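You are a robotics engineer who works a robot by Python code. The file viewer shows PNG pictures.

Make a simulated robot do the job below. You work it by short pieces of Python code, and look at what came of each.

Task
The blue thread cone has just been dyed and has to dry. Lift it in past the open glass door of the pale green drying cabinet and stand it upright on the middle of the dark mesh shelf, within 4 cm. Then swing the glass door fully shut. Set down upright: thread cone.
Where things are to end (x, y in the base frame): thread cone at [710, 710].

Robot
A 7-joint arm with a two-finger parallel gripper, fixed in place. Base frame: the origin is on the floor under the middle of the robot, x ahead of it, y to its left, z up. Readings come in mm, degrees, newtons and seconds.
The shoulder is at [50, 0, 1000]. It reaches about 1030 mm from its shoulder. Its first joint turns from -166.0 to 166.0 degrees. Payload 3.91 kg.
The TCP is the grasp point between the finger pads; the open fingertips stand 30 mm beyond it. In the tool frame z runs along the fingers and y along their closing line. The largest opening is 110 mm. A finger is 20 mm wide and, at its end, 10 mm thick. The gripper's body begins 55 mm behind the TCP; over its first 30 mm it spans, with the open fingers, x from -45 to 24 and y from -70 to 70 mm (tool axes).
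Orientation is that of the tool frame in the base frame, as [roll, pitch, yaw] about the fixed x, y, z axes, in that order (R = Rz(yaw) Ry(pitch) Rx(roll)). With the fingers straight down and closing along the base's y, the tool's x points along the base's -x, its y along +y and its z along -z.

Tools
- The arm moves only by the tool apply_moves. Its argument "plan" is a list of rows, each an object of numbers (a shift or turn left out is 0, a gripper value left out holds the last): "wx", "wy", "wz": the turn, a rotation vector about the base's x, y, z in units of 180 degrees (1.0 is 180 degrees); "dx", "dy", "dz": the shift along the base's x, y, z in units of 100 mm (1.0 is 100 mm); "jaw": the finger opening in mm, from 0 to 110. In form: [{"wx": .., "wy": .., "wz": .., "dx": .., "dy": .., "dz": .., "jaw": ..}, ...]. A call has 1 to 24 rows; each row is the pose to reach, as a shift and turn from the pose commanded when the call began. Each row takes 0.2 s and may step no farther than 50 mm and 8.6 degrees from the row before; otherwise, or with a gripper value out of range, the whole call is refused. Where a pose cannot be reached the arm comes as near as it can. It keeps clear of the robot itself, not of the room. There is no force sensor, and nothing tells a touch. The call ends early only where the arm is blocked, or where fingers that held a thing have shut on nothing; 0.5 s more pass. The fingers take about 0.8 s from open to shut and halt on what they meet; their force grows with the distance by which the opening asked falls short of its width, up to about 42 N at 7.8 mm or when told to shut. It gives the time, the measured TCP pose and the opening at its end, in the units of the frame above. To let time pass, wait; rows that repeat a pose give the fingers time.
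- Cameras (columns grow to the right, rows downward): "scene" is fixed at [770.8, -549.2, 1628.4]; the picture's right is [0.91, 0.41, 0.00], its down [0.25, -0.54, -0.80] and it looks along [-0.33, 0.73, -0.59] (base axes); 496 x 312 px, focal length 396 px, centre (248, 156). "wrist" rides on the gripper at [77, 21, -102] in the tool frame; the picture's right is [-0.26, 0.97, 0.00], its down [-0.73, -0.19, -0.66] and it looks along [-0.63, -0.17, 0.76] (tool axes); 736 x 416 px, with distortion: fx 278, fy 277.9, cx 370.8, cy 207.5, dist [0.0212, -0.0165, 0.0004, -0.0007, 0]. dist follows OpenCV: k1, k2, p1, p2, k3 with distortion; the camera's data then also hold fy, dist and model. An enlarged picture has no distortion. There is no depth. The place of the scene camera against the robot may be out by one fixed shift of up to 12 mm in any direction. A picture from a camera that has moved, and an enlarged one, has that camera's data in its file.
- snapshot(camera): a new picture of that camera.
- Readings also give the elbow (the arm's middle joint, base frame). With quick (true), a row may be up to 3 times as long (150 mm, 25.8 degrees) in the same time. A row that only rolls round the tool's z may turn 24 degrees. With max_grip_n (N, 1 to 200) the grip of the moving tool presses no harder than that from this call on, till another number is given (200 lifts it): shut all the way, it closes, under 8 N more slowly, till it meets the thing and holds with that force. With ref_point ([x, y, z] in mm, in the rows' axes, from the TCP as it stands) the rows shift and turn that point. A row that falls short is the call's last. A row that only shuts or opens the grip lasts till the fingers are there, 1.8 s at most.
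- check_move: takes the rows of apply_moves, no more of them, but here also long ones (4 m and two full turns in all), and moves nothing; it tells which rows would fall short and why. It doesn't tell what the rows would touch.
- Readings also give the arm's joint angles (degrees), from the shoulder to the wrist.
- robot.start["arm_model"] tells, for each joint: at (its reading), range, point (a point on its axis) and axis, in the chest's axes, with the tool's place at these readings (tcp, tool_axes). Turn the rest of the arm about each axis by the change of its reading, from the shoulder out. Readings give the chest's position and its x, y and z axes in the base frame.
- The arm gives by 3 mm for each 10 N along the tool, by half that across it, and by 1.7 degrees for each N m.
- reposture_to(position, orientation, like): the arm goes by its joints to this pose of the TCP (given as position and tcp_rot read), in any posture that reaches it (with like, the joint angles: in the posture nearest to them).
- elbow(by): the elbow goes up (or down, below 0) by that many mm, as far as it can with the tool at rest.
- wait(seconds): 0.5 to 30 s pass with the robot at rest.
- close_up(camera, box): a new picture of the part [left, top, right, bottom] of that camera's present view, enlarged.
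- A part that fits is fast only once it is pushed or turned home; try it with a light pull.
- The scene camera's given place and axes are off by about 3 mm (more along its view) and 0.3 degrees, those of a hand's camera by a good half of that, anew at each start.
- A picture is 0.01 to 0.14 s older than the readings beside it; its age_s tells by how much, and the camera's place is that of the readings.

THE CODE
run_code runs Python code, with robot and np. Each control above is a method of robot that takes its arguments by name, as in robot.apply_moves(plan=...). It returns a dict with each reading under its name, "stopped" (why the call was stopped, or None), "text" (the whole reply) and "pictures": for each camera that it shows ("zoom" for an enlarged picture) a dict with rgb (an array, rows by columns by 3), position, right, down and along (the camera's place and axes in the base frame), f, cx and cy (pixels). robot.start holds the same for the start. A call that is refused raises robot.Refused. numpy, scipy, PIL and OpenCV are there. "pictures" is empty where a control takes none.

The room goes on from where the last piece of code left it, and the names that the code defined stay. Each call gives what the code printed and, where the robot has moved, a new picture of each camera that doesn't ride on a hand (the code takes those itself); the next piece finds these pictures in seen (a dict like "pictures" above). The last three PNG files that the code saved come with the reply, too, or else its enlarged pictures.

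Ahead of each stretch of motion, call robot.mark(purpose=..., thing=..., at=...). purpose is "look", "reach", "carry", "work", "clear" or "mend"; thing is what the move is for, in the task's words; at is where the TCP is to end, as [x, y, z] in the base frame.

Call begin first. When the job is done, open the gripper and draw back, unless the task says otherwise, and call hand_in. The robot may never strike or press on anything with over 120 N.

Request:
begin()

```text
The code runs in /workdir/runs/start0.
time: 0.0
position: [150.9, 426.5, 1239.4]
tcp_rot: [-180.0, 0.0, 180.0]
width: 109.9
joint angles: [-74.6, -0.5, 2.1, 92.6, 0.0, 87.9, 76.7]
elbow: [56.6, 34.5, 1421.0]
chest position: [-0.7, -0.7, 999.5]
chest axes: [[1.0, 0.0, 0.0], [0.0, 1.0, -0.0001], [0.0, 0.0001, 1.0]]
at 0 s; pictures: scene
```

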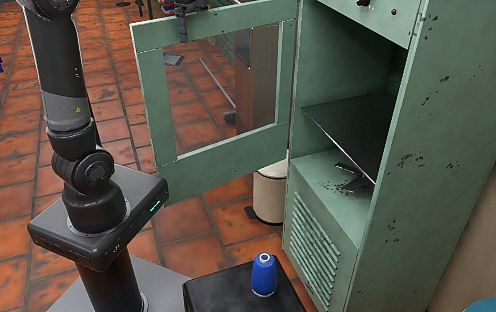

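```python
from PIL import Image
import cv2
print(robot.start.keys())
print(robot.start['text'])
print(robot.start['arm_model'])
s=robot.snapshot(camera='scene')['pictures']['scene']
print({k:v for k,v in s.items() if k!='rgb'})
w=robot.snapshot(camera='wrist')['pictures']['wrist']
print({k:v for k,v in w.items() if k!='rgb'})
Image.fromarray(w['rgb']).resize((1472,832),Image.LANCZOS).save('w0.png')
z=robot.close_up(camera='scene',box=[0,0,496,312])['pictures']['zoom']
print({k:v for k,v in z.items() if k!='rgb'},z['rgb'].shape)
Image.fromarray(z['rgb']).save('s0.png')
```

```text
dict_keys(['stopped', 'text', 'time', 'position', 'tcp_rot', 'width', 'joint angles', 'elbow', 'chest position', 'chest axes', 'pictures', 'arm_model'])
time: 0.0
position: [150.9, 426.5, 1239.4]
tcp_rot: [-180.0, 0.0, 180.0]
width: 109.9
joint angles: [-74.6, -0.5, 2.1, 92.6, 0.0, 87.9, 76.7]
elbow: [56.6, 34.5, 1421.0]
chest position: [-0.7, -0.7, 999.5]
chest axes: [[1.0, 0.0, 0.0], [0.0, 1.0, -0.0001], [0.0, 0.0001, 1.0]]
{'at': [-74.55, -0.48, 2.08, 92.62, 0.01, 87.87, 76.66], 'range': [[-164.0, 164.0], [-84.0, 118.0], [-147.0, 147.0], [2.0, 147.0], [-164.0, 164.0], [-115.0, 115.0], [-172.0, 172.0]], 'point': [[50.0, -0.1, -179.8], [50.0, -0.1, 0.2], [49.7, -1.1, 126.2], [58.2, 35.0, 420.6], [88.1, 160.9, 455.4], [150.9, 425.4, 445.3], [151.0, 425.4, 375.3]], 'axis': [[0.0, 0.0001, -1.0], [-0.9639, 0.2664, 0.0], [-0.0023, -0.0082, 1.0], [-0.9729, 0.2312, -0.0003], [0.2311, 0.9722, -0.0372], [-0.9729, 0.2312, -0.0001], [0.0001, 0.0, -1.0]], 'slides': [False, False, False, False, False, False, False], 'tcp': [151.0, 425.4, 240.3], 'tool_axes': [[-1.0, 0.0005, -0.0001], [0.0005, 1.0, 0.0], [0.0001, 0.0, -1.0]]}
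{'position': array([ 770.8, -549.2, 1628.4]), 'right': array([0.9108, 0.4128, 0.    ]), 'down': array([ 0.2452, -0.541 , -0.8044]), 'along': array([-0.3321,  0.7327, -0.594 ]), 'f': 395.7, 'cx': 248.0, 'cy': 156.0, 'age_s': 0.034}
{'position': array([  74.1,  446.9, 1342.7]), 'right': array([2.576e-01, 9.663e-01, 9.000e-04]), 'down': array([ 0.7298, -0.1952,  0.6552]), 'along': array([ 0.6332, -0.1681, -0.7554]), 'f': 278.0, 'cx': 370.8, 'cy': 207.5, 'fy': 277.9, 'dist': array([ 0.0212, -0.0165,  0.0004, -0.0007,  0.    ]), 'model': 'radial', 'age_s': 0.025}
{'position': array([ 770.8, -549.2, 1628.4]), 'right': array([0.9108, 0.4128, 0.    ]), 'down': array([ 0.2452, -0.541 , -0.8044]), 'along': array([-0.3321,  0.7327, -0.594 ]), 'f': 395.7, 'cx': 248.0, 'cy': 156.0, 'age_s': 0.034} (312, 496, 3)
at 0 s; pictures: w0.png, s0.png
```

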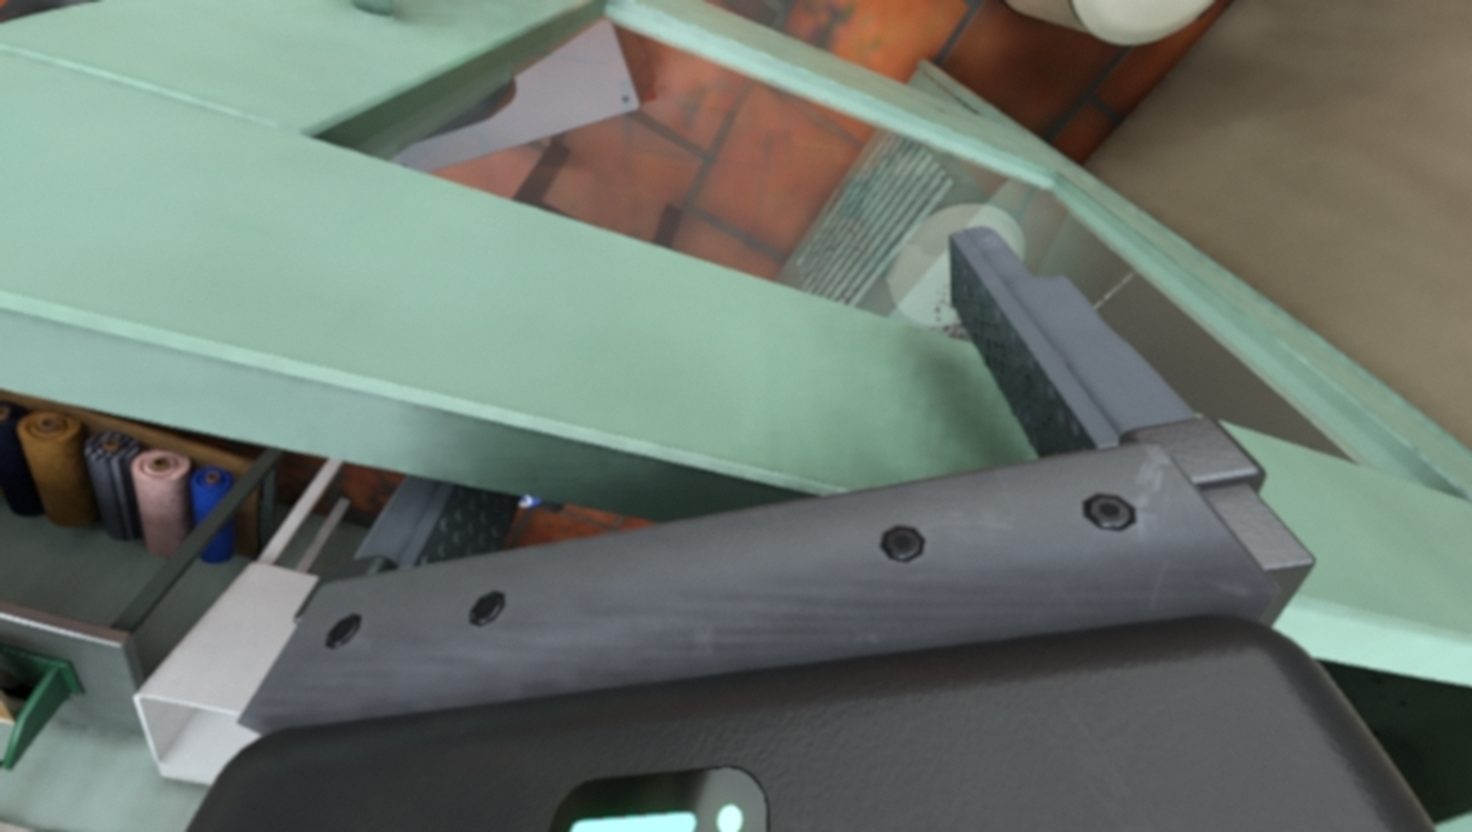

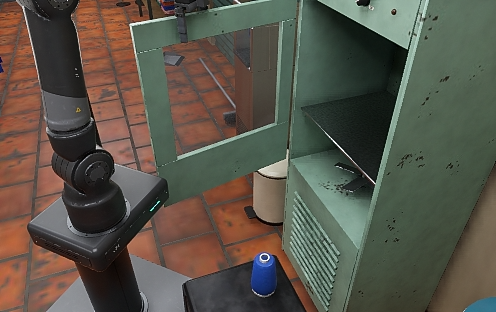

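```python
def zoom(cam,box,name=None,up=2):
    z=robot.close_up(camera=cam,box=box)['pictures']['zoom']
    if name:
        im=Image.fromarray(z['rgb']); im.resize((im.width*up,im.height*up),Image.LANCZOS).save(name)
    return z
# mosaic at 4x
def mosaic(name,n=4):
    W,H=496,312
    rows=[]
    for j in range(n):
        r=[]
        for i in range(n):
            z=zoom('scene',[W*i/n,H*j/n,W*(i+1)/n,H*(j+1)/n]); r.append(z['rgb'])
            if i==j==1: print({k:v for k,v in z.items() if k!='rgb'},z['rgb'].shape)
        rows.append(np.hstack(r))
    m=np.vstack(rows); Image.fromarray(m).save(name); return m
M0=mosaic('m0.png')
z1=zoom('scene',[120,0,244,78],'z1.png')
print({k:v for k,v in z1.items() if k!='rgb'})
```

```text
{'position': array([ 770.8, -549.2, 1628.4]), 'right': array([0.9108, 0.4128, 0.    ]), 'down': array([ 0.2452, -0.541 , -0.8044]), 'along': array([-0.3321,  0.7327, -0.594 ]), 'f': 1582.9, 'cx': 496.0, 'cy': 312.0, 'age_s': 0.034} (312, 496, 3)
{'position': array([ 770.8, -549.2, 1628.4]), 'right': array([0.9108, 0.4128, 0.    ]), 'down': array([ 0.2452, -0.541 , -0.8044]), 'along': array([-0.3321,  0.7327, -0.594 ]), 'f': 1582.9, 'cx': 512.0, 'cy': 624.0, 'age_s': 0.034}
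at 0 s; pictures: m0.png, z1.png
```

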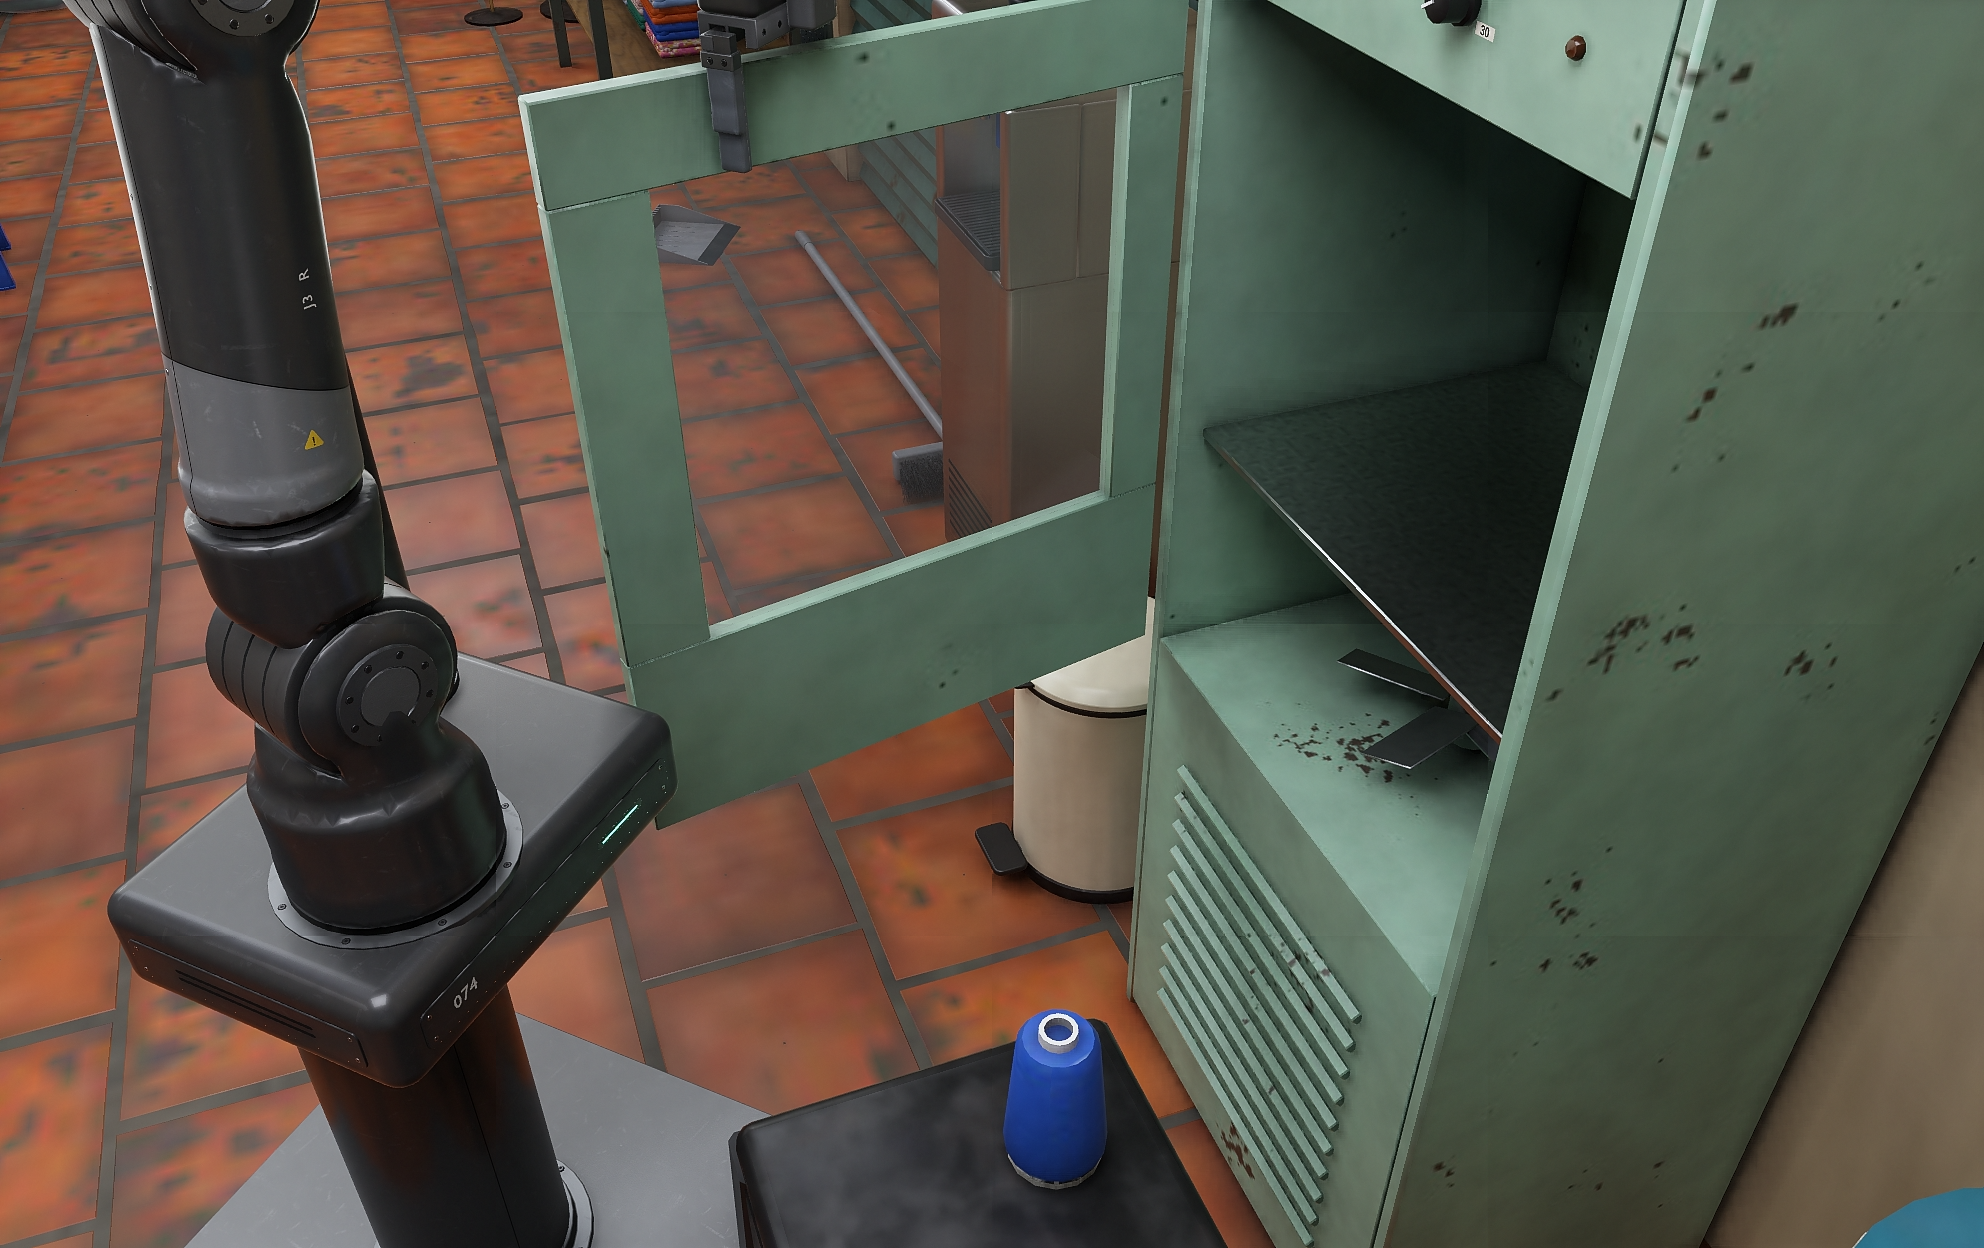

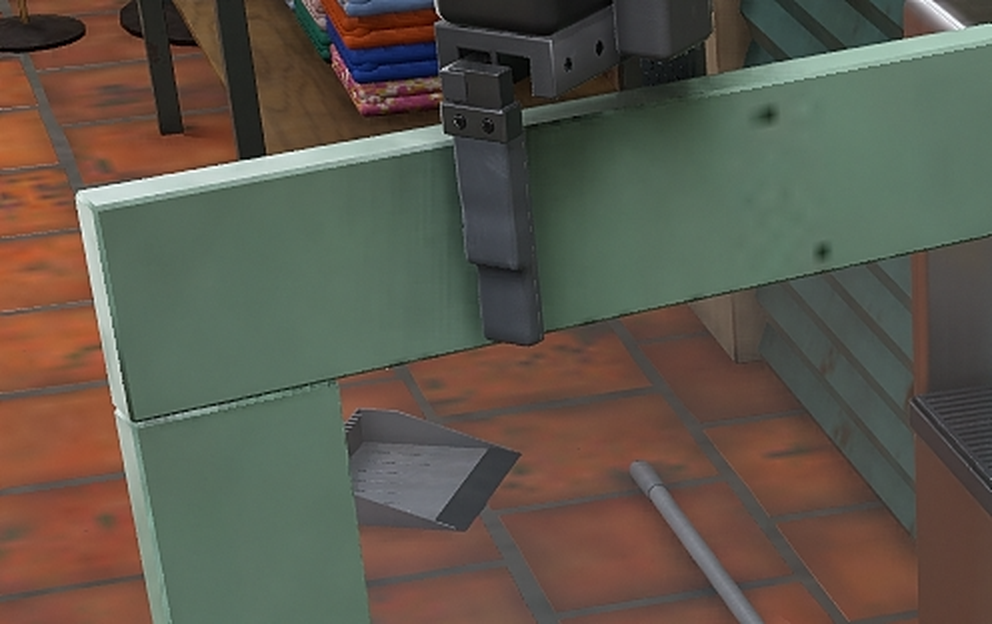

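```python
np.set_printoptions(precision=1,suppress=True)
S={k:v for k,v in s.items() if k!='rgb'}
SM=dict(S); SM.update(f=1582.9,cx=992,cy=624)
W0={k:v for k,v in w.items() if k!='rgb'}
def ray(c,u,v):
    if 'dist' in c and c.get('dist') is not None:
        K=np.array([[c['f'],0,c['cx']],[0,c.get('fy',c['f']),c['cy']],[0,0,1.]])
        x,y=cv2.undistortPoints(np.array([[[u,v]]],float),K,np.array(c['dist'],float))[0,0]
    else:
        x=(u-c['cx'])/c['f']; y=(v-c['cy'])/c['f']
    d=c['along']+x*c['right']+y*c['down']
    return np.array(c['position'],float),d/np.linalg.norm(d)
def atz(c,u,v,z):
    o,d=ray(c,u,v); return o+d*(z-o[2])/d[2]
def onplane(c,u,v,p0,n):
    o,d=ray(c,u,v); return o+d*((np.array(p0)-o)@n)/(d@n)
def proj(c,p):
    q=np.array(p,float)-c['position']; x=q@c['right']/(q@c['along']); y=q@c['down']/(q@c['along'])
    if c.get('dist') is not None:
        k1,k2,p1,p2,k3=c['dist']; r2=x*x+y*y; k=1+k1*r2+k2*r2*r2
        x,y=x*k+2*p1*x*y+p2*(r2+2*x*x), y*k+p1*(r2+2*y*y)+2*p2*x*y
    return np.array([c['cx']+c['f']*x,c['cy']+c.get('fy',c['f'])*y])
def tri(*rs):
    A=np.zeros((3,3));b=np.zeros(3)
    for o,d in rs:
        P=np.eye(3)-np.outer(d,d);A+=P;b+=P@o
    p=np.linalg.solve(A,b)
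    return p,[round(float(np.linalg.norm(np.cross(p-o,d))),1) for o,d in rs]
def onvert(c,u,v,xy):
    o,d=ray(c,u,v); t=((np.array(xy)-o[:2])@d[:2])/(d[:2]@d[:2]); return o+t*d
print('cab FL bottom',atz(SM,1131,998,0))
print('cab right side bottom back',atz(SM,1703,1246,0))
# door window corners by triangulation (outer side in wrist, inner side in scene)
print('win top free',tri(ray(SM,648,190),ray(W0,307/2,133/2)))
print('win bot free',tri(ray(SM,708,632),ray(W0,610/2,5/2)))
print('win bot hinge',tri(ray(SM,1103,492),ray(W0,1055/2,180/2)))
print('door bot hinge',tri(ray(SM,1146,635),ray(W0,922/2,62/2)))
for z in (1270,1280,1290):
    print(z,atz(SM,527,101,z),atz(SM,1058,0,z), atz(SM,1078,0,z))
print(proj(SM,[150.9,426.5-60,1209.4]))
```

```text
cab FL bottom [367.5 782.3   0. ]
cab right side bottom back [1081.   713.2    0. ]
win top free (array([  87. ,  347.7, 1205.6]), [5.8, 5.8])
win bot free (array([ 93.9, 341.7, 814.2]), [4.4, 4.4])
win bot hinge (array([322.1, 687.1, 814. ]), [7.6, 7.6])
door bot hinge (array([306.7, 657.9, 629.3]), [86.6, 86.6])
1270 [  27.5  313.6 1270. ] [ 265.   697.5 1270. ] [ 279.9  704.2 1270. ]
1280 [  48.3  289.6 1280. ] [ 279.1  662.7 1280. ] [ 293.6  669.3 1280. ]
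1290 [  69.   265.5 1290. ] [ 293.2  627.9 1290. ] [ 307.3  634.3 1290. ]
[729.6 187.6]
at 0 s; pictures: none, as the robot has not moved
```

```python
FL=atz(SM,1131,998,0)[:2]
for nm,(u,v) in dict(floorL=(1163,638),edgeTop=(1203,0),edge=(1155,638),edgeTop2=(1212,0)).items():
    print(nm,onvert(SM,u,v,FL))
zf=onvert(SM,1163,638,FL)[2]
a=atz(SM,1163,638,zf);b=atz(SM,1433,996,zf);c=atz(SM,1345,594,zf)
print(a,b,c,np.linalg.norm(a-b),np.degrees(np.arctan2(*(b-a)[1::-1])),np.degrees(np.arctan2(*(c-a)[1::-1])))
for z in (820,840,850,860,880):
    print(z,atz(SM,1205,430,z),atz(SM,1502,735,z),atz(SM,1546,360,z))
z1=zoom('scene',[220,240,344-10,312],'z1.png')
z2=zoom('scene',[280,70,420,200],'z2.png',3)
im=(255*(z2['rgb']/255.)**0.5).astype('uint8');Image.fromarray(im).resize((im.shape[1]*3,im.shape[0]*3),Image.LANCZOS).save('z2.png')
z3=zoom('scene',[260,0,343,52],'z3.png',2)
for z in (z1,z2,z3): print({k:v for k,v in z.items() if k in('f','cx','cy')},z['rgb'].shape)
```

```text
floorL [371.4 783.5 591.4]
edgeTop [ 362.4  780.8 1260.5]
edge [363.1 781.  590.5]
edgeTop2 [ 369.6  783.  1260.8]
[371.4 783.5 591.4] [743.4 405.1 591.4] [531.4 947.  591.4] 530.6446767335456 -45.49103757198577 45.61653524223232
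820 [379.8 845.2 820. ] [744.1 479.6 820. ] [ 675.5 1151.5  820. ]
840 [389.5 810.7 840. ] [744.8 454.2 840. ] [ 677.8 1109.4  840. ]
850 [394.4 793.5 850. ] [745.1 441.5 850. ] [ 679.  1088.4  850. ]
860 [399.2 776.2 860. ] [745.5 428.7 860. ] [ 680.2 1067.3  860. ]
880 [408.9 741.7 880. ] [746.1 403.3 880. ] [ 682.5 1025.3  880. ]
{'f': 1714.8, 'cx': 122.3, 'cy': -364.0} (312, 496, 3)
{'f': 949.7, 'cx': 3.2, 'cy': 206.4} (312, 496, 3)
{'f': 2364.8, 'cx': -71.7, 'cy': 932.2} (312, 496, 3)
at 0 s; pictures: z1.png, z2.png, z3.png
```

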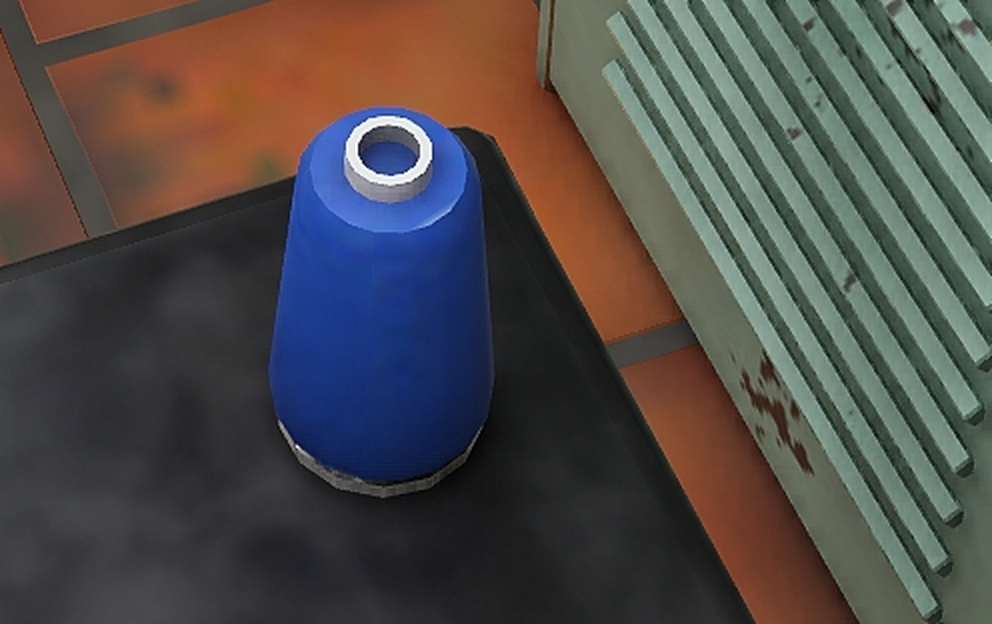

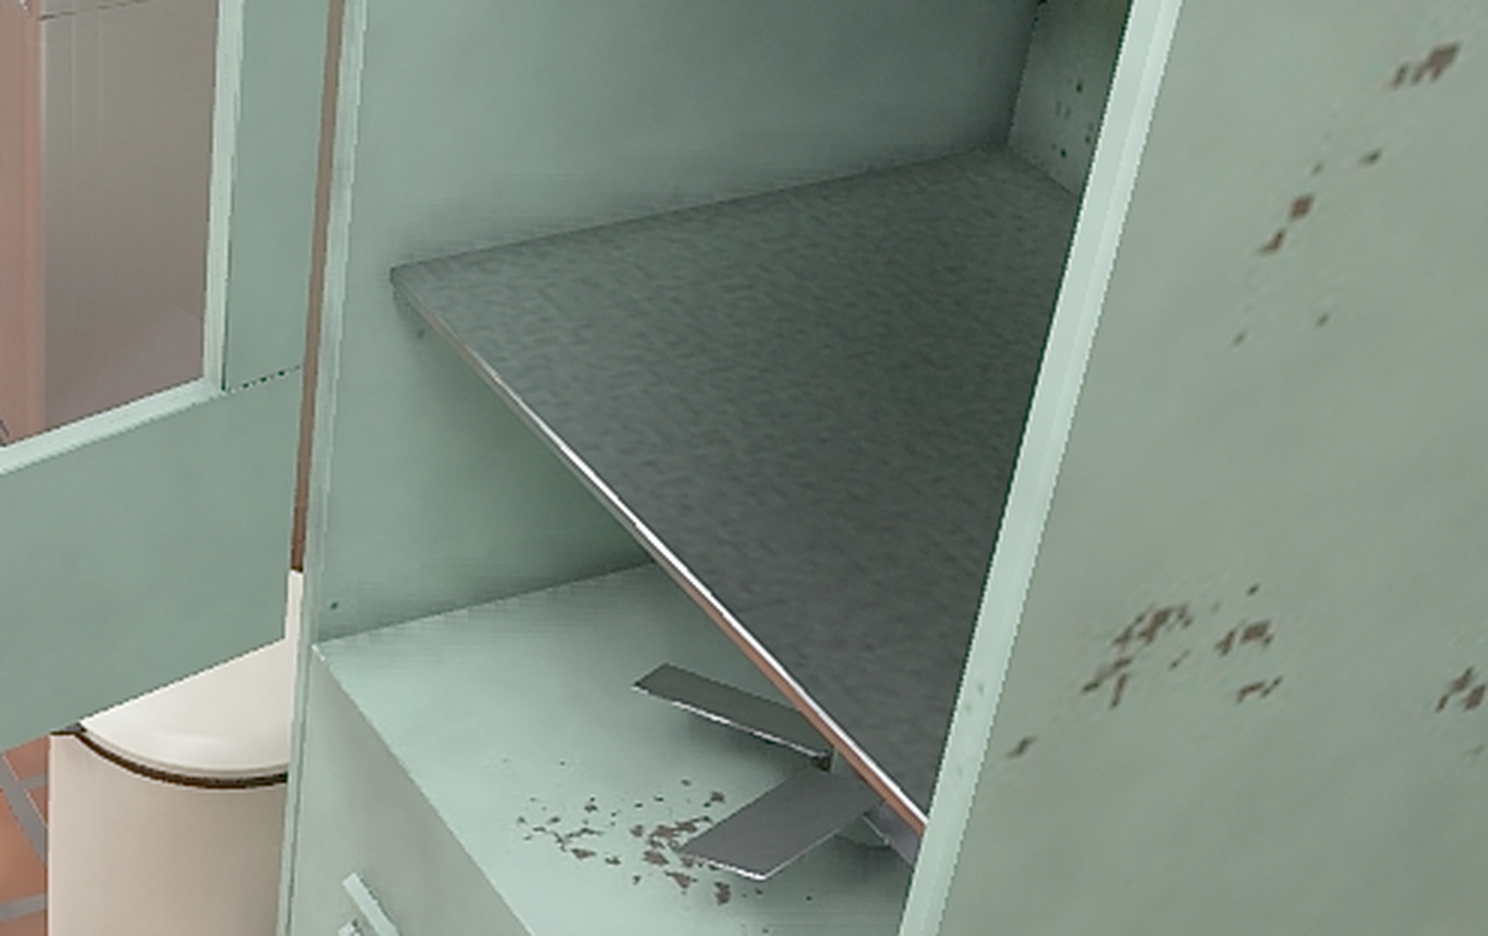

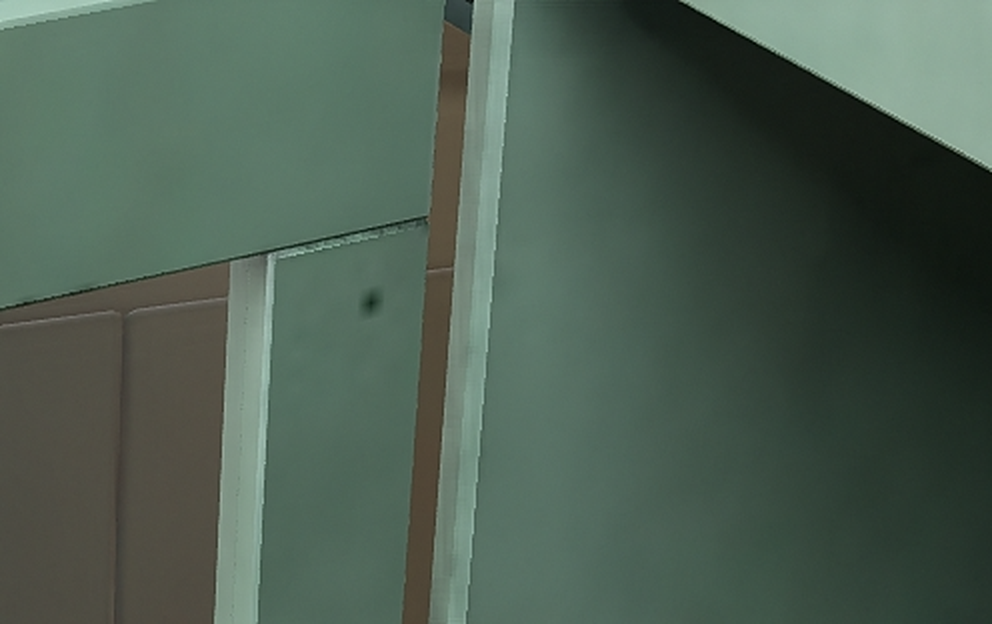

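```python
from scipy.spatial.transform import Rotation as Rot, Slerp
from scipy.optimize import least_squares
AM=robot.start['arm_model']; CH=np.array(robot.start['chest position'])
q0=np.array(AM['at']);PT=np.array(AM['point']);AX=np.array(AM['axis']);AX/=np.linalg.norm(AX,axis=1)[:,None];RNG=np.array(AM['range'])
def fk(q):
    R=np.eye(3);t=np.zeros(3);pts=[]
    for i in range(7):
        pts.append(R@PT[i]+t)
        Ri=Rot.from_rotvec(AX[i]*np.radians(q[i]-q0[i])).as_matrix()
        t=t+R@(PT[i]-Ri@PT[i]);R=R@Ri
    off=np.array([0,0,1000.])
    return R@np.array(AM['tcp'])+t+off,R@np.array(AM['tool_axes']).T,np.array(pts)+off
def toolR(yaw,pitch,roll=0):
    # z along heading yaw, pitched down by pitch; camera (tool x) underneath
    y,p=np.radians([yaw,pitch])
    z=np.array([np.cos(y)*np.cos(p),np.sin(y)*np.cos(p),-np.sin(p)]);yy=np.array([-np.sin(y),np.cos(y),0]);x=np.cross(yy,z)
    return np.c_[x,yy,z]@Rot.from_euler('z',roll,degrees=True).as_matrix()
def ik(p,R,qs,w=0.02):
    def f(q):
        a,b,_=fk(q);return np.r_[a-p,300*Rot.from_matrix(b@R.T).as_rotvec(),w*(q-qs)]
    r=least_squares(f,np.clip(qs,RNG[:,0]+.01,RNG[:,1]-.01),bounds=(RNG[:,0],RNG[:,1]));return r.x,np.linalg.norm(r.fun[:6])
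Z1={k:v for k,v in z1.items() if k!='rgb'}
for zb in (450,500,550,600,650,700):
    b=atz(Z1,382/2,409/2,zb);t=onvert(Z1,388.5/2,149/2,b[:2]);d=(b-S['position'])@S['along']
    print(zb,b,t,'dia',round(222/2*(d-15)/Z1['f'],1))
print(toolR(0,90))
P0=np.array(robot.start['position']);R0=toolR(0,90)
def row(p,R,Pc,Rc,jaw=None):
    d=(np.array(p)-Pc)/100;wv=Rot.from_matrix(R@Rc.T).as_rotvec()/np.pi
    r=dict(dx=float(d[0]),dy=float(d[1]),dz=float(d[2]),wx=float(wv[0]),wy=float(wv[1]),wz=float(wv[2]))
    if jaw is not None:r['jaw']=float(jaw)
    return r
r=robot.check_move(plan=[row(P0+[0,0,100],R0,P0,R0),row([330,300,1330],toolR(10,85),P0,R0),row([420,150,1000],toolR(35,60),P0,R0),row([420,50,780],toolR(45,30),P0,R0),row([490,120,690],toolR(45,30),P0,R0)])
print(r)
```

```text
450 [477.4 231.1 450. ] [476.1 230.6 608.9] dia 87.7
500 [489.8 197.9 500. ] [488.6 197.5 652.2] dia 83.9
550 [502.3 164.8 550. ] [501.1 164.4 695.5] dia 80.1
600 [514.7 131.7 600. ] [513.6 131.3 738.7] dia 76.4
650 [527.2  98.6 650. ] [526.1  98.2 782. ] dia 72.6
700 [539.6  65.5 700. ] [538.6  65.1 825.2] dia 68.9
[[-1.  0.  0.]
 [ 0.  1.  0.]
 [-0.  0. -1.]]
{'stopped': None, 'text': 'would fall short: row 4, 5 (row 4: joint 4 at its end (1 is at the shoulder); short by 200.0 mm and 27.0 degrees; another posture of the arm reaches the last pose)', 'would fall short': 'row 4, 5 (row 4: joint 4 at its end (1 is at the shoulder); short by 200.0 mm and 27.0 degrees; another posture of the arm reaches the last pose)', 'pictures': {}}
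at 0 s; pictures: scene
```

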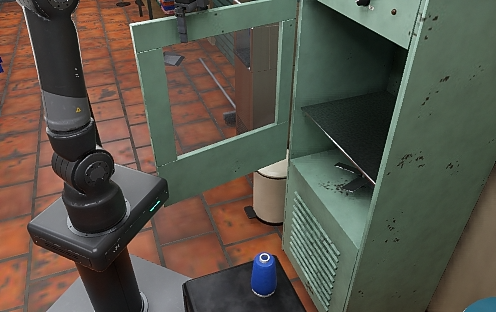

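```python
for j4 in (2,10,20,30,120,130,140,147):
    q=q0.copy();q[3]=j4;_,_,pts=fk(q);print(j4,np.linalg.norm(pts[5]-pts[1]).round(1))
for g in ([490,198,590],[515,132,680],[540,65,770]):
  for pitch in (25,35):
    for yaw in (20,45,70):
        q,e=ik(np.array(g,float),toolR(yaw,pitch),np.array([0,60,0,130,0,-70,0.]))
        print(g,pitch,yaw,q,round(e,1),fk(q)[2][3],fk(q)[2][5])
for pitch in (20,25,30,35,40):
    for zz in (960,1000):
        q,e=ik(np.array([710,710,zz],float),toolR(46,pitch),np.array([-46,60,0,50,0,0,0.]));print(pitch,zz,q,round(e,1),fk(q)[2][3],fk(q)[2][5])
```

```text
2 821.4
10 823.9
20 821.4
30 812.7
120 479.0
130 418.8
140 355.5
147 309.5
[490, 198, 590] 25 20 [-16.5  77.1   8.  126.6   1.8 -88.6  -7.9] 0.0 [ 449.6  123.7 1055.4] [315.4 134.5 676.6]
[490, 198, 590] 25 45 [-13.   75.7  -0.6 124.5 -29.4 -82.7 -10.2] 0.0 [ 456.3   92.9 1065.7] [358.6  66.7 676.6]
[490, 198, 590] 25 70 [-13.1  74.8  -8.7 116.9 -58.2 -78.2  -5.8] 0.0 [ 456.2   88.4 1072.2] [426.4  23.4 676.6]
[490, 198, 590] 35 20 [-16.5  71.9   8.3 128.2   3.9 -75.   -8. ] 0.0 [ 442.9  122.2 1093.6] [332.2 140.7 707.6]
[490, 198, 590] 35 45 [-13.2  70.7   0.5 126.3 -26.9 -69.6  -9.8] 0.0 [ 448.6   94.1 1101.8] [371.2  79.3 707.6]
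[490, 198, 590] 35 70 [-14.1  70.2  -7.6 119.3 -56.8 -66.   -4.6] 0.0 [ 447.5   94.5 1105.6] [432.5  40.2 707.6]
[515, 132, 680] 25 20 [ -9.   62.8   3.7 136.3  -7.  -83.5  -6.1] 0.0 [ 436.5   63.8 1157. ] [340.4  68.5 766.6]
[515, 132, 680] 25 45 [ -4.7  61.8  -4.2 131.9 -40.6 -77.6  -6.6] 0.0 [ 437.8   28.8 1164. ] [383.6   0.7 766.6]
[515, 132, 680] 25 70 [ -7.3  62.5 -13.5 122.1 -69.6 -77.5   0.5] 0.0 [ 438.5   40.1 1159.8] [451.4 -42.6 766.6]
[515, 132, 680] 35 20 [ -9.1  57.2   4.2 136.9  -5.4 -68.5  -5.9] 0.0 [ 419.3   62.1 1194.6] [357.2  74.7 797.6]
[515, 132, 680] 35 45 [ -4.9  56.6  -2.6 132.8 -39.1 -63.5  -5.1] 0.0 [ 421.3   30.  1198.5] [396.2  13.3 797.6]
[515, 132, 680] 35 70 [ -9.4  58.  -13.5 123.9 -69.7 -66.1   3.5] 0.0 [ 423.    52.3 1190.4] [457.5 -25.8 797.6]
[540, 65, 770] 25 20 [ -0.8  46.9  -0.5 141.4 -18.7 -72.9  -2.5] 0.0 [ 383.9    4.1 1258.2] [365.4   1.5 856.6]
[540, 65, 770] 25 45 [  2.3  47.5  -8.4 134.3 -54.1 -70.9   2.7] 0.0 [ 385.6  -19.4 1255.2] [408.6 -66.3 856.6]
[540, 65, 770] 25 70 [ -3.8  51.4 -20.2 122.7 -81.4 -79.1  10.7] 0.0 [ 401.6    9.3 1233.3] [ 476.4 -109.6  856.6]
[540, 65, 770] 35 20 [ -0.6  41.5   0.8 140.7 -18.  -56.9  -1.4] 0.0 [ 357.8    3.4 1288.8] [382.2   7.7 887.6]
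[540, 65, 770] 35 45 [  1.7  42.5  -7.  134.3 -55.4 -56.8   6.6] 0.0 [ 362.6  -14.  1283.3] [421.2 -53.7 887.6]
[540, 65, 770] 35 70 [ -7.8  47.5 -22.4 123.8 -83.4 -69.4  15.1] 0.0 [ 383.3   30.1 1257.2] [482.5 -92.8 887.6]
20 960 [-48.8  63.6  -3.4  49.7   2.1  -3.2   1.2] 0.0 [ 311.3  294.5 1151.7] [ 576.1  571.5 1030.1]
20 1000 [-48.8  61.2  -3.5  48.7   1.6   0.2   1.6] 0.0 [ 307.   289.4 1168.1] [ 576.1  571.5 1070.1]
25 960 [-48.5  64.   -3.1  46.4   0.9   4.6   2. ] 0.0 [ 313.1  294.4 1148.7] [ 580.9  576.4 1046.6]
25 1000 [-48.4  61.9  -2.8  44.8   0.5   8.4   2.2] 0.0 [ 309.8  289.6 1163.3] [ 580.9  576.4 1086.6]
30 960 [-48.1  65.1  -2.3  41.8   0.1  13.1   2.3] 0.0 [ 316.6  295.1 1141.1] [ 586.6  582.3 1062.5]
30 1000 [-48.   63.3  -2.   39.6  -0.2  17.1   2.3] 0.0 [ 314.   291.2 1153.3] [ 586.6  582.3 1102.5]
35 960 [-47.8  67.2  -1.6  35.5  -0.3  22.4   2.2] 0.0 [ 321.2  297.4 1126.6] [ 593.3  589.3 1077.6]
35 1000 [-47.7  66.   -1.4  32.1  -0.5  26.9   2.1] 0.0 [ 319.8  295.1 1134.8] [ 593.3  589.3 1117.6]
40 960 [-47.5  71.2  -1.1  25.3  -0.5  33.5   1.9] 0.0 [ 327.7  302.2 1098. ] [ 600.8  597.1 1091.8]
40 1000 [-47.4  72.6  -0.9  16.7  -0.6  40.6   1.8] 0.1 [ 329.7  303.5 1087.8] [ 600.8  597.  1131.7]
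at 0 s; pictures: none, as the robot has not moved
```

```python
from scipy.interpolate import BSpline
CMD=np.array([151.0,426.0,1240.0,0,90,0.])  # x y z yaw pitch roll (commanded)
def curve(ctrl,n=600):
    C=np.array(ctrl,float);k=min(3,len(C)-1);m=len(C)-k
    t=np.r_[[0]*k,np.linspace(0,1,m+1),[1]*k]
    return BSpline(t,C,k)(np.linspace(0,1,n))
def timed(D,step=42,ang=7,ease=(2.5,2.5)):
    Rs=Rot.from_matrix([toolR(*d[3:6]) for d in D])
    dl=np.linalg.norm(np.diff(D[:,:3],axis=0),axis=1)/step
    da=np.degrees((Rs[1:]*Rs[:-1].inv()).magnitude())/ang
    c=np.r_[0,np.cumsum(np.maximum(dl,da))];L=c[-1]
    n=1
    while True:
        i=np.arange(n)+.5;v=np.minimum(1,np.minimum(i/ease[0],(n-i)/ease[1]))
        if v.sum()>=L:break
        n+=1
    ss=np.cumsum(v)/v.sum()*L
    return np.array([[np.interp(x,c,D[:,j]) for j in range(D.shape[1])] for x in ss])
def rows(T,jaw=None,base=None):
    b=CMD if base is None else base
    Rc=toolR(*b[3:6])
    return [row(t[:3],toolR(*t[3:6]),b[:3],Rc,(jaw[i] if hasattr(jaw,'__len__') else jaw)) for i,t in enumerate(T)]
def go(T,jaw=None,**kw):
    global CMD,LAST
    pl=rows(T,jaw);c=robot.check_move(plan=pl)
    if 'row' in str(c.get('would fall short')) and not str(c.get('would fall short')).startswith('no'):
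        print('NOT MOVED',c['text']);return None
    LAST=robot.apply_moves(plan=pl,**kw);print(LAST['text'])
    if LAST['stopped'] is None: CMD=np.array(T[-1][:6],float)
    return LAST
def snap(cam,name=None,up=2,gamma=1):
    p=robot.snapshot(camera=cam)['pictures'][cam]
    if name:
        im=Image.fromarray((255*(p['rgb']/255.)**gamma).astype('uint8'));im.resize((im.width*up,im.height*up),Image.LANCZOS).save(name)
    return p
T=timed(curve([CMD,[151,426,1300,0,90,0],[151,426,1350,0,90,0],[200,392,1365,2,89,0],[300,310,1335,10,84,0],[360,215,1200,18,74,0]]))
print(T)
print(robot.check_move(plan=rows(T))['text'])
```

```text
[[ 151.   426.  1247.8    0.    90.     0. ]
 [ 151.1  426.  1271.2    0.    90.     0. ]
 [ 152.3  425.1 1310.2    0.1   90.     0. ]
 [ 163.3  417.5 1345.9    0.5   89.7    0. ]
 [ 192.8  395.9 1356.8    2.1   88.9    0. ]
 [ 223.4  372.  1353.9    4.1   87.6    0. ]
 [ 252.2  347.5 1344.3    6.4   86.1    0. ]
 [ 277.2  323.1 1327.2    8.6   84.3    0. ]
 [ 298.7  299.2 1305.1   10.7   82.3    0. ]
 [ 317.4  276.2 1279.8   12.8   80.1    0. ]
 [ 334.   253.8 1252.5   14.7   78.     0. ]
 [ 349.   232.  1223.7   16.6   75.8    0. ]
 [ 357.3  219.2 1206.    17.6   74.4    0. ]
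 [ 360.   215.  1200.    18.    74.     0. ]]
every row is in reach
at 0 s; pictures: scene
```

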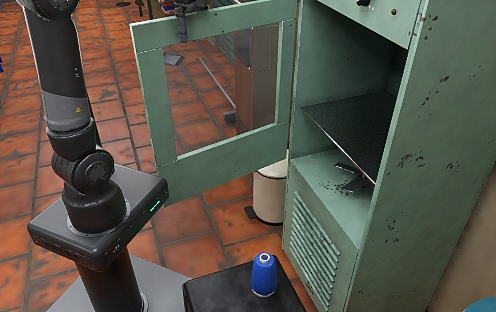

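```python
T=timed(curve([CMD,[150,427,1290,0,90,0],[149,428,1335,0,90,0],[151,426,1365,0,90,0],[205,388,1372,2,89,0],[300,310,1335,10,84,0],[360,215,1200,18,74,0]]))
print(T[:7])
robot.mark(purpose='reach',thing='blue thread cone',at=[515,132,690])
go(T)
W1=snap('wrist','w1.png')
M1=mosaic('m1.png',3)
```

```text
[[ 150.8  426.2 1248.2    0.    90.     0. ]
 [ 150.3  426.7 1272.8    0.    90.     0. ]
 [ 149.6  427.4 1313.8    0.    90.     0. ]
 [ 153.1  424.7 1354.     0.1   89.9    0. ]
 [ 183.4  402.8 1366.8    1.4   89.3    0. ]
 [ 215.7  378.  1362.6    3.4   88.1    0. ]
 [ 246.3  352.9 1352.3    5.7   86.6    0. ]]
time: 3.3
position: [360.1, 215.5, 1198.0]
tcp_rot: [-180.0, 16.0, -161.8]
width: 109.9
joint angles: [-59.6, -16.9, -16.8, 114.4, -12.4, 67.6, 28.2]
elbow: [13.5, -80.7, 1411.2]
joints allow a turn about the tool's z of: [150.0, -250.0]
chest position: [-0.7, -0.7, 999.5]
chest axes: [[1.0, 0.0, 0.0], [0.0, 1.0, 0.0], [0.0, 0.0, 1.0]]
{'position': array([ 770.8, -549.2, 1628.4]), 'right': array([0.9, 0.4, 0. ]), 'down': array([ 0.2, -0.5, -0.8]), 'along': array([-0.3,  0.7, -0.6]), 'f': 1186.7, 'cx': 248.0, 'cy': 156.0, 'age_s': 0.034} (312, 496, 3)
at 3 s; pictures: scene, w1.png, m1.png
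```

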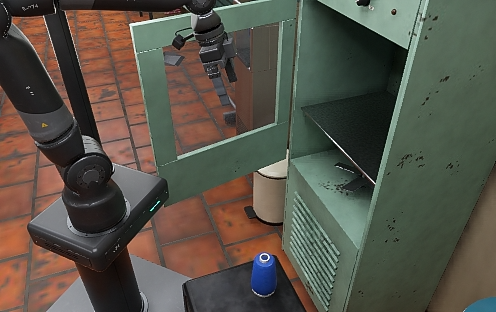

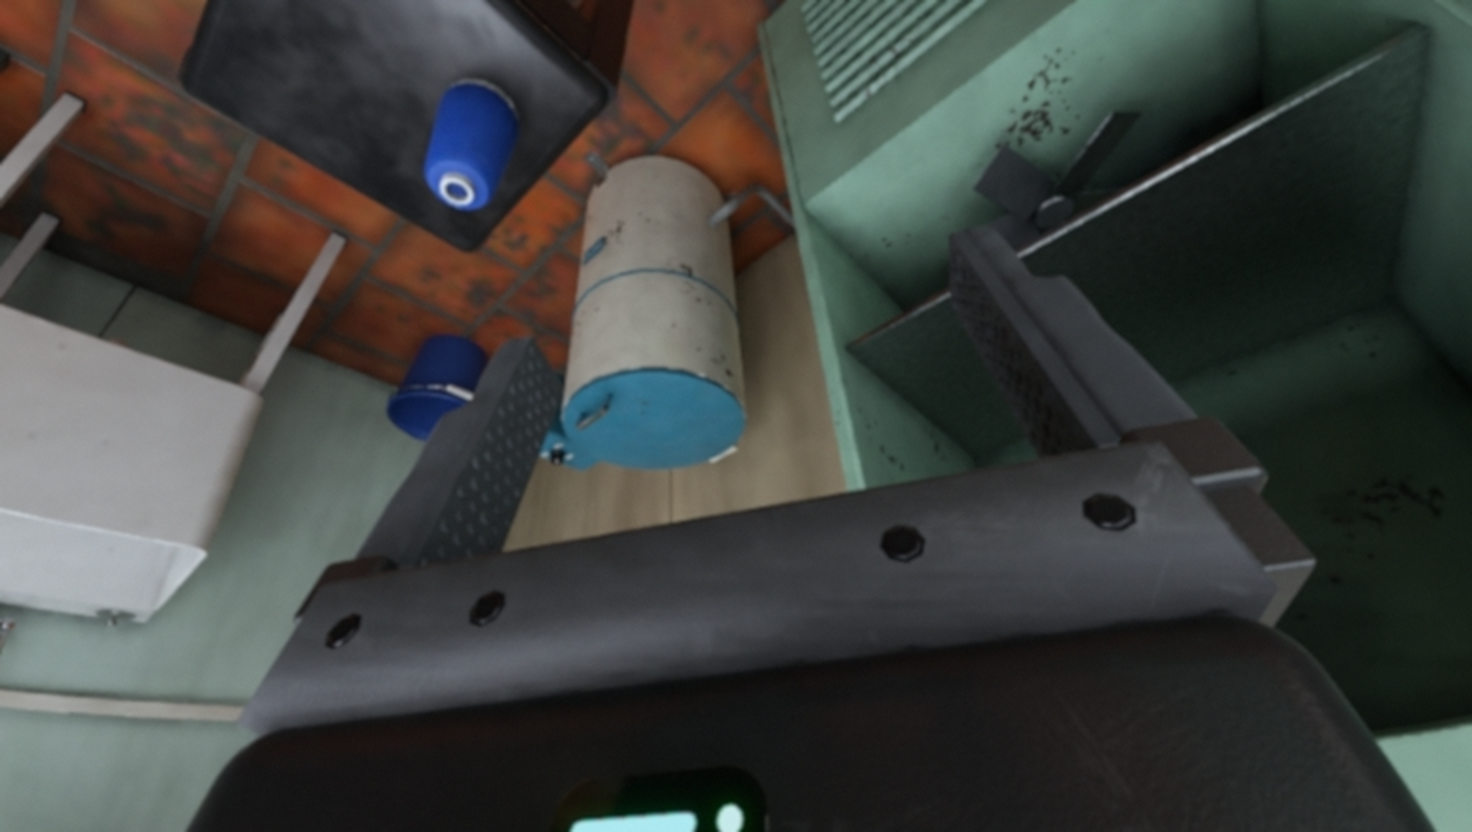

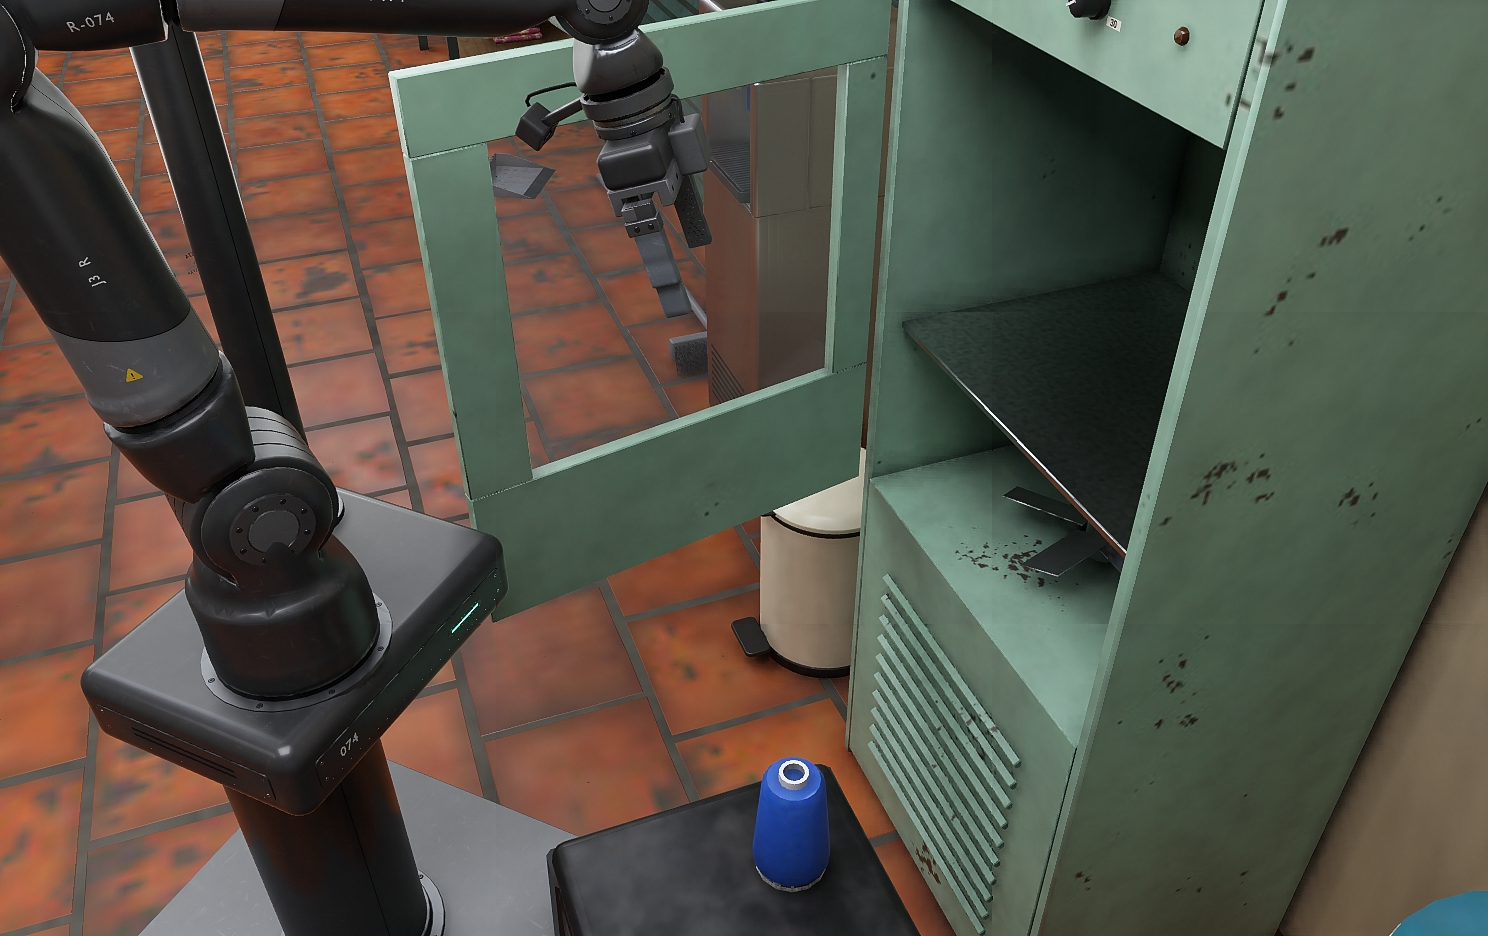

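```python
def mosaic(name,n=4):
    W,H=496,312
    m=np.vstack([np.hstack([zoom('scene',[W*i/n,H*j/n,W*(i+1)/n,H*(j+1)/n])['rgb'] for i in range(n)]) for j in range(n)]); Image.fromarray(m).save(name); return m
pairs=dict(conetop=((1058.5,1028),(455,188)),shelfFL=((1205,430),(1424,27)),shelfBL=((1546,360),(1394,303)),floorR=((1433,996),(806,206)),
 blade1=((1356,650),(1140,114)),blade1b=((1339,661),(1115,112)),blade2a=((1410,767),(976,187)),blade2b=((1364,753),(1003,147)),stool=((1100,1022),(612,92)))
for k,(a,b) in pairs.items(): print(k,tri(ray(SM,*a),ray(W1,b[0]/2,b[1]/2)))
za=zoom('wrist',[180,25,322,115],'za.png')
zb=zoom('wrist',[380,0,736,240],None)
im=(255*(zb['rgb']/255.)**0.6).astype('uint8');Image.fromarray(im).resize((im.shape[1]*2,im.shape[0]*2),Image.LANCZOS).save('zb.png')
zc=zoom('scene',[150,15,300,110],'zc.png',3)
```

```text
conetop (array([545.1,  28.8, 865.7]), [7.4, 7.4])
shelfFL (array([397.8, 765.3, 855.1]), [10.1, 10.1])
shelfBL (array([ 680.5, 1054.6,  858.8]), [6.5, 6.5])
floorR (array([740.1, 380. , 610. ]), [7.0, 7.0])
blade1 (array([578.4, 749.6, 655.2]), [8.8, 8.8])
blade1b (array([570. , 705.4, 669.6]), [9.0, 9.0])
blade2a (array([667.9, 580.4, 669.2]), [8.0, 8.0])
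blade2b (array([623. , 599.9, 654.5]), [8.0, 8.0])
stool (array([532.3, 145.8, 734.9]), [7.3, 7.3])
at 3 s; pictures: za.png, zb.png, zc.png
```

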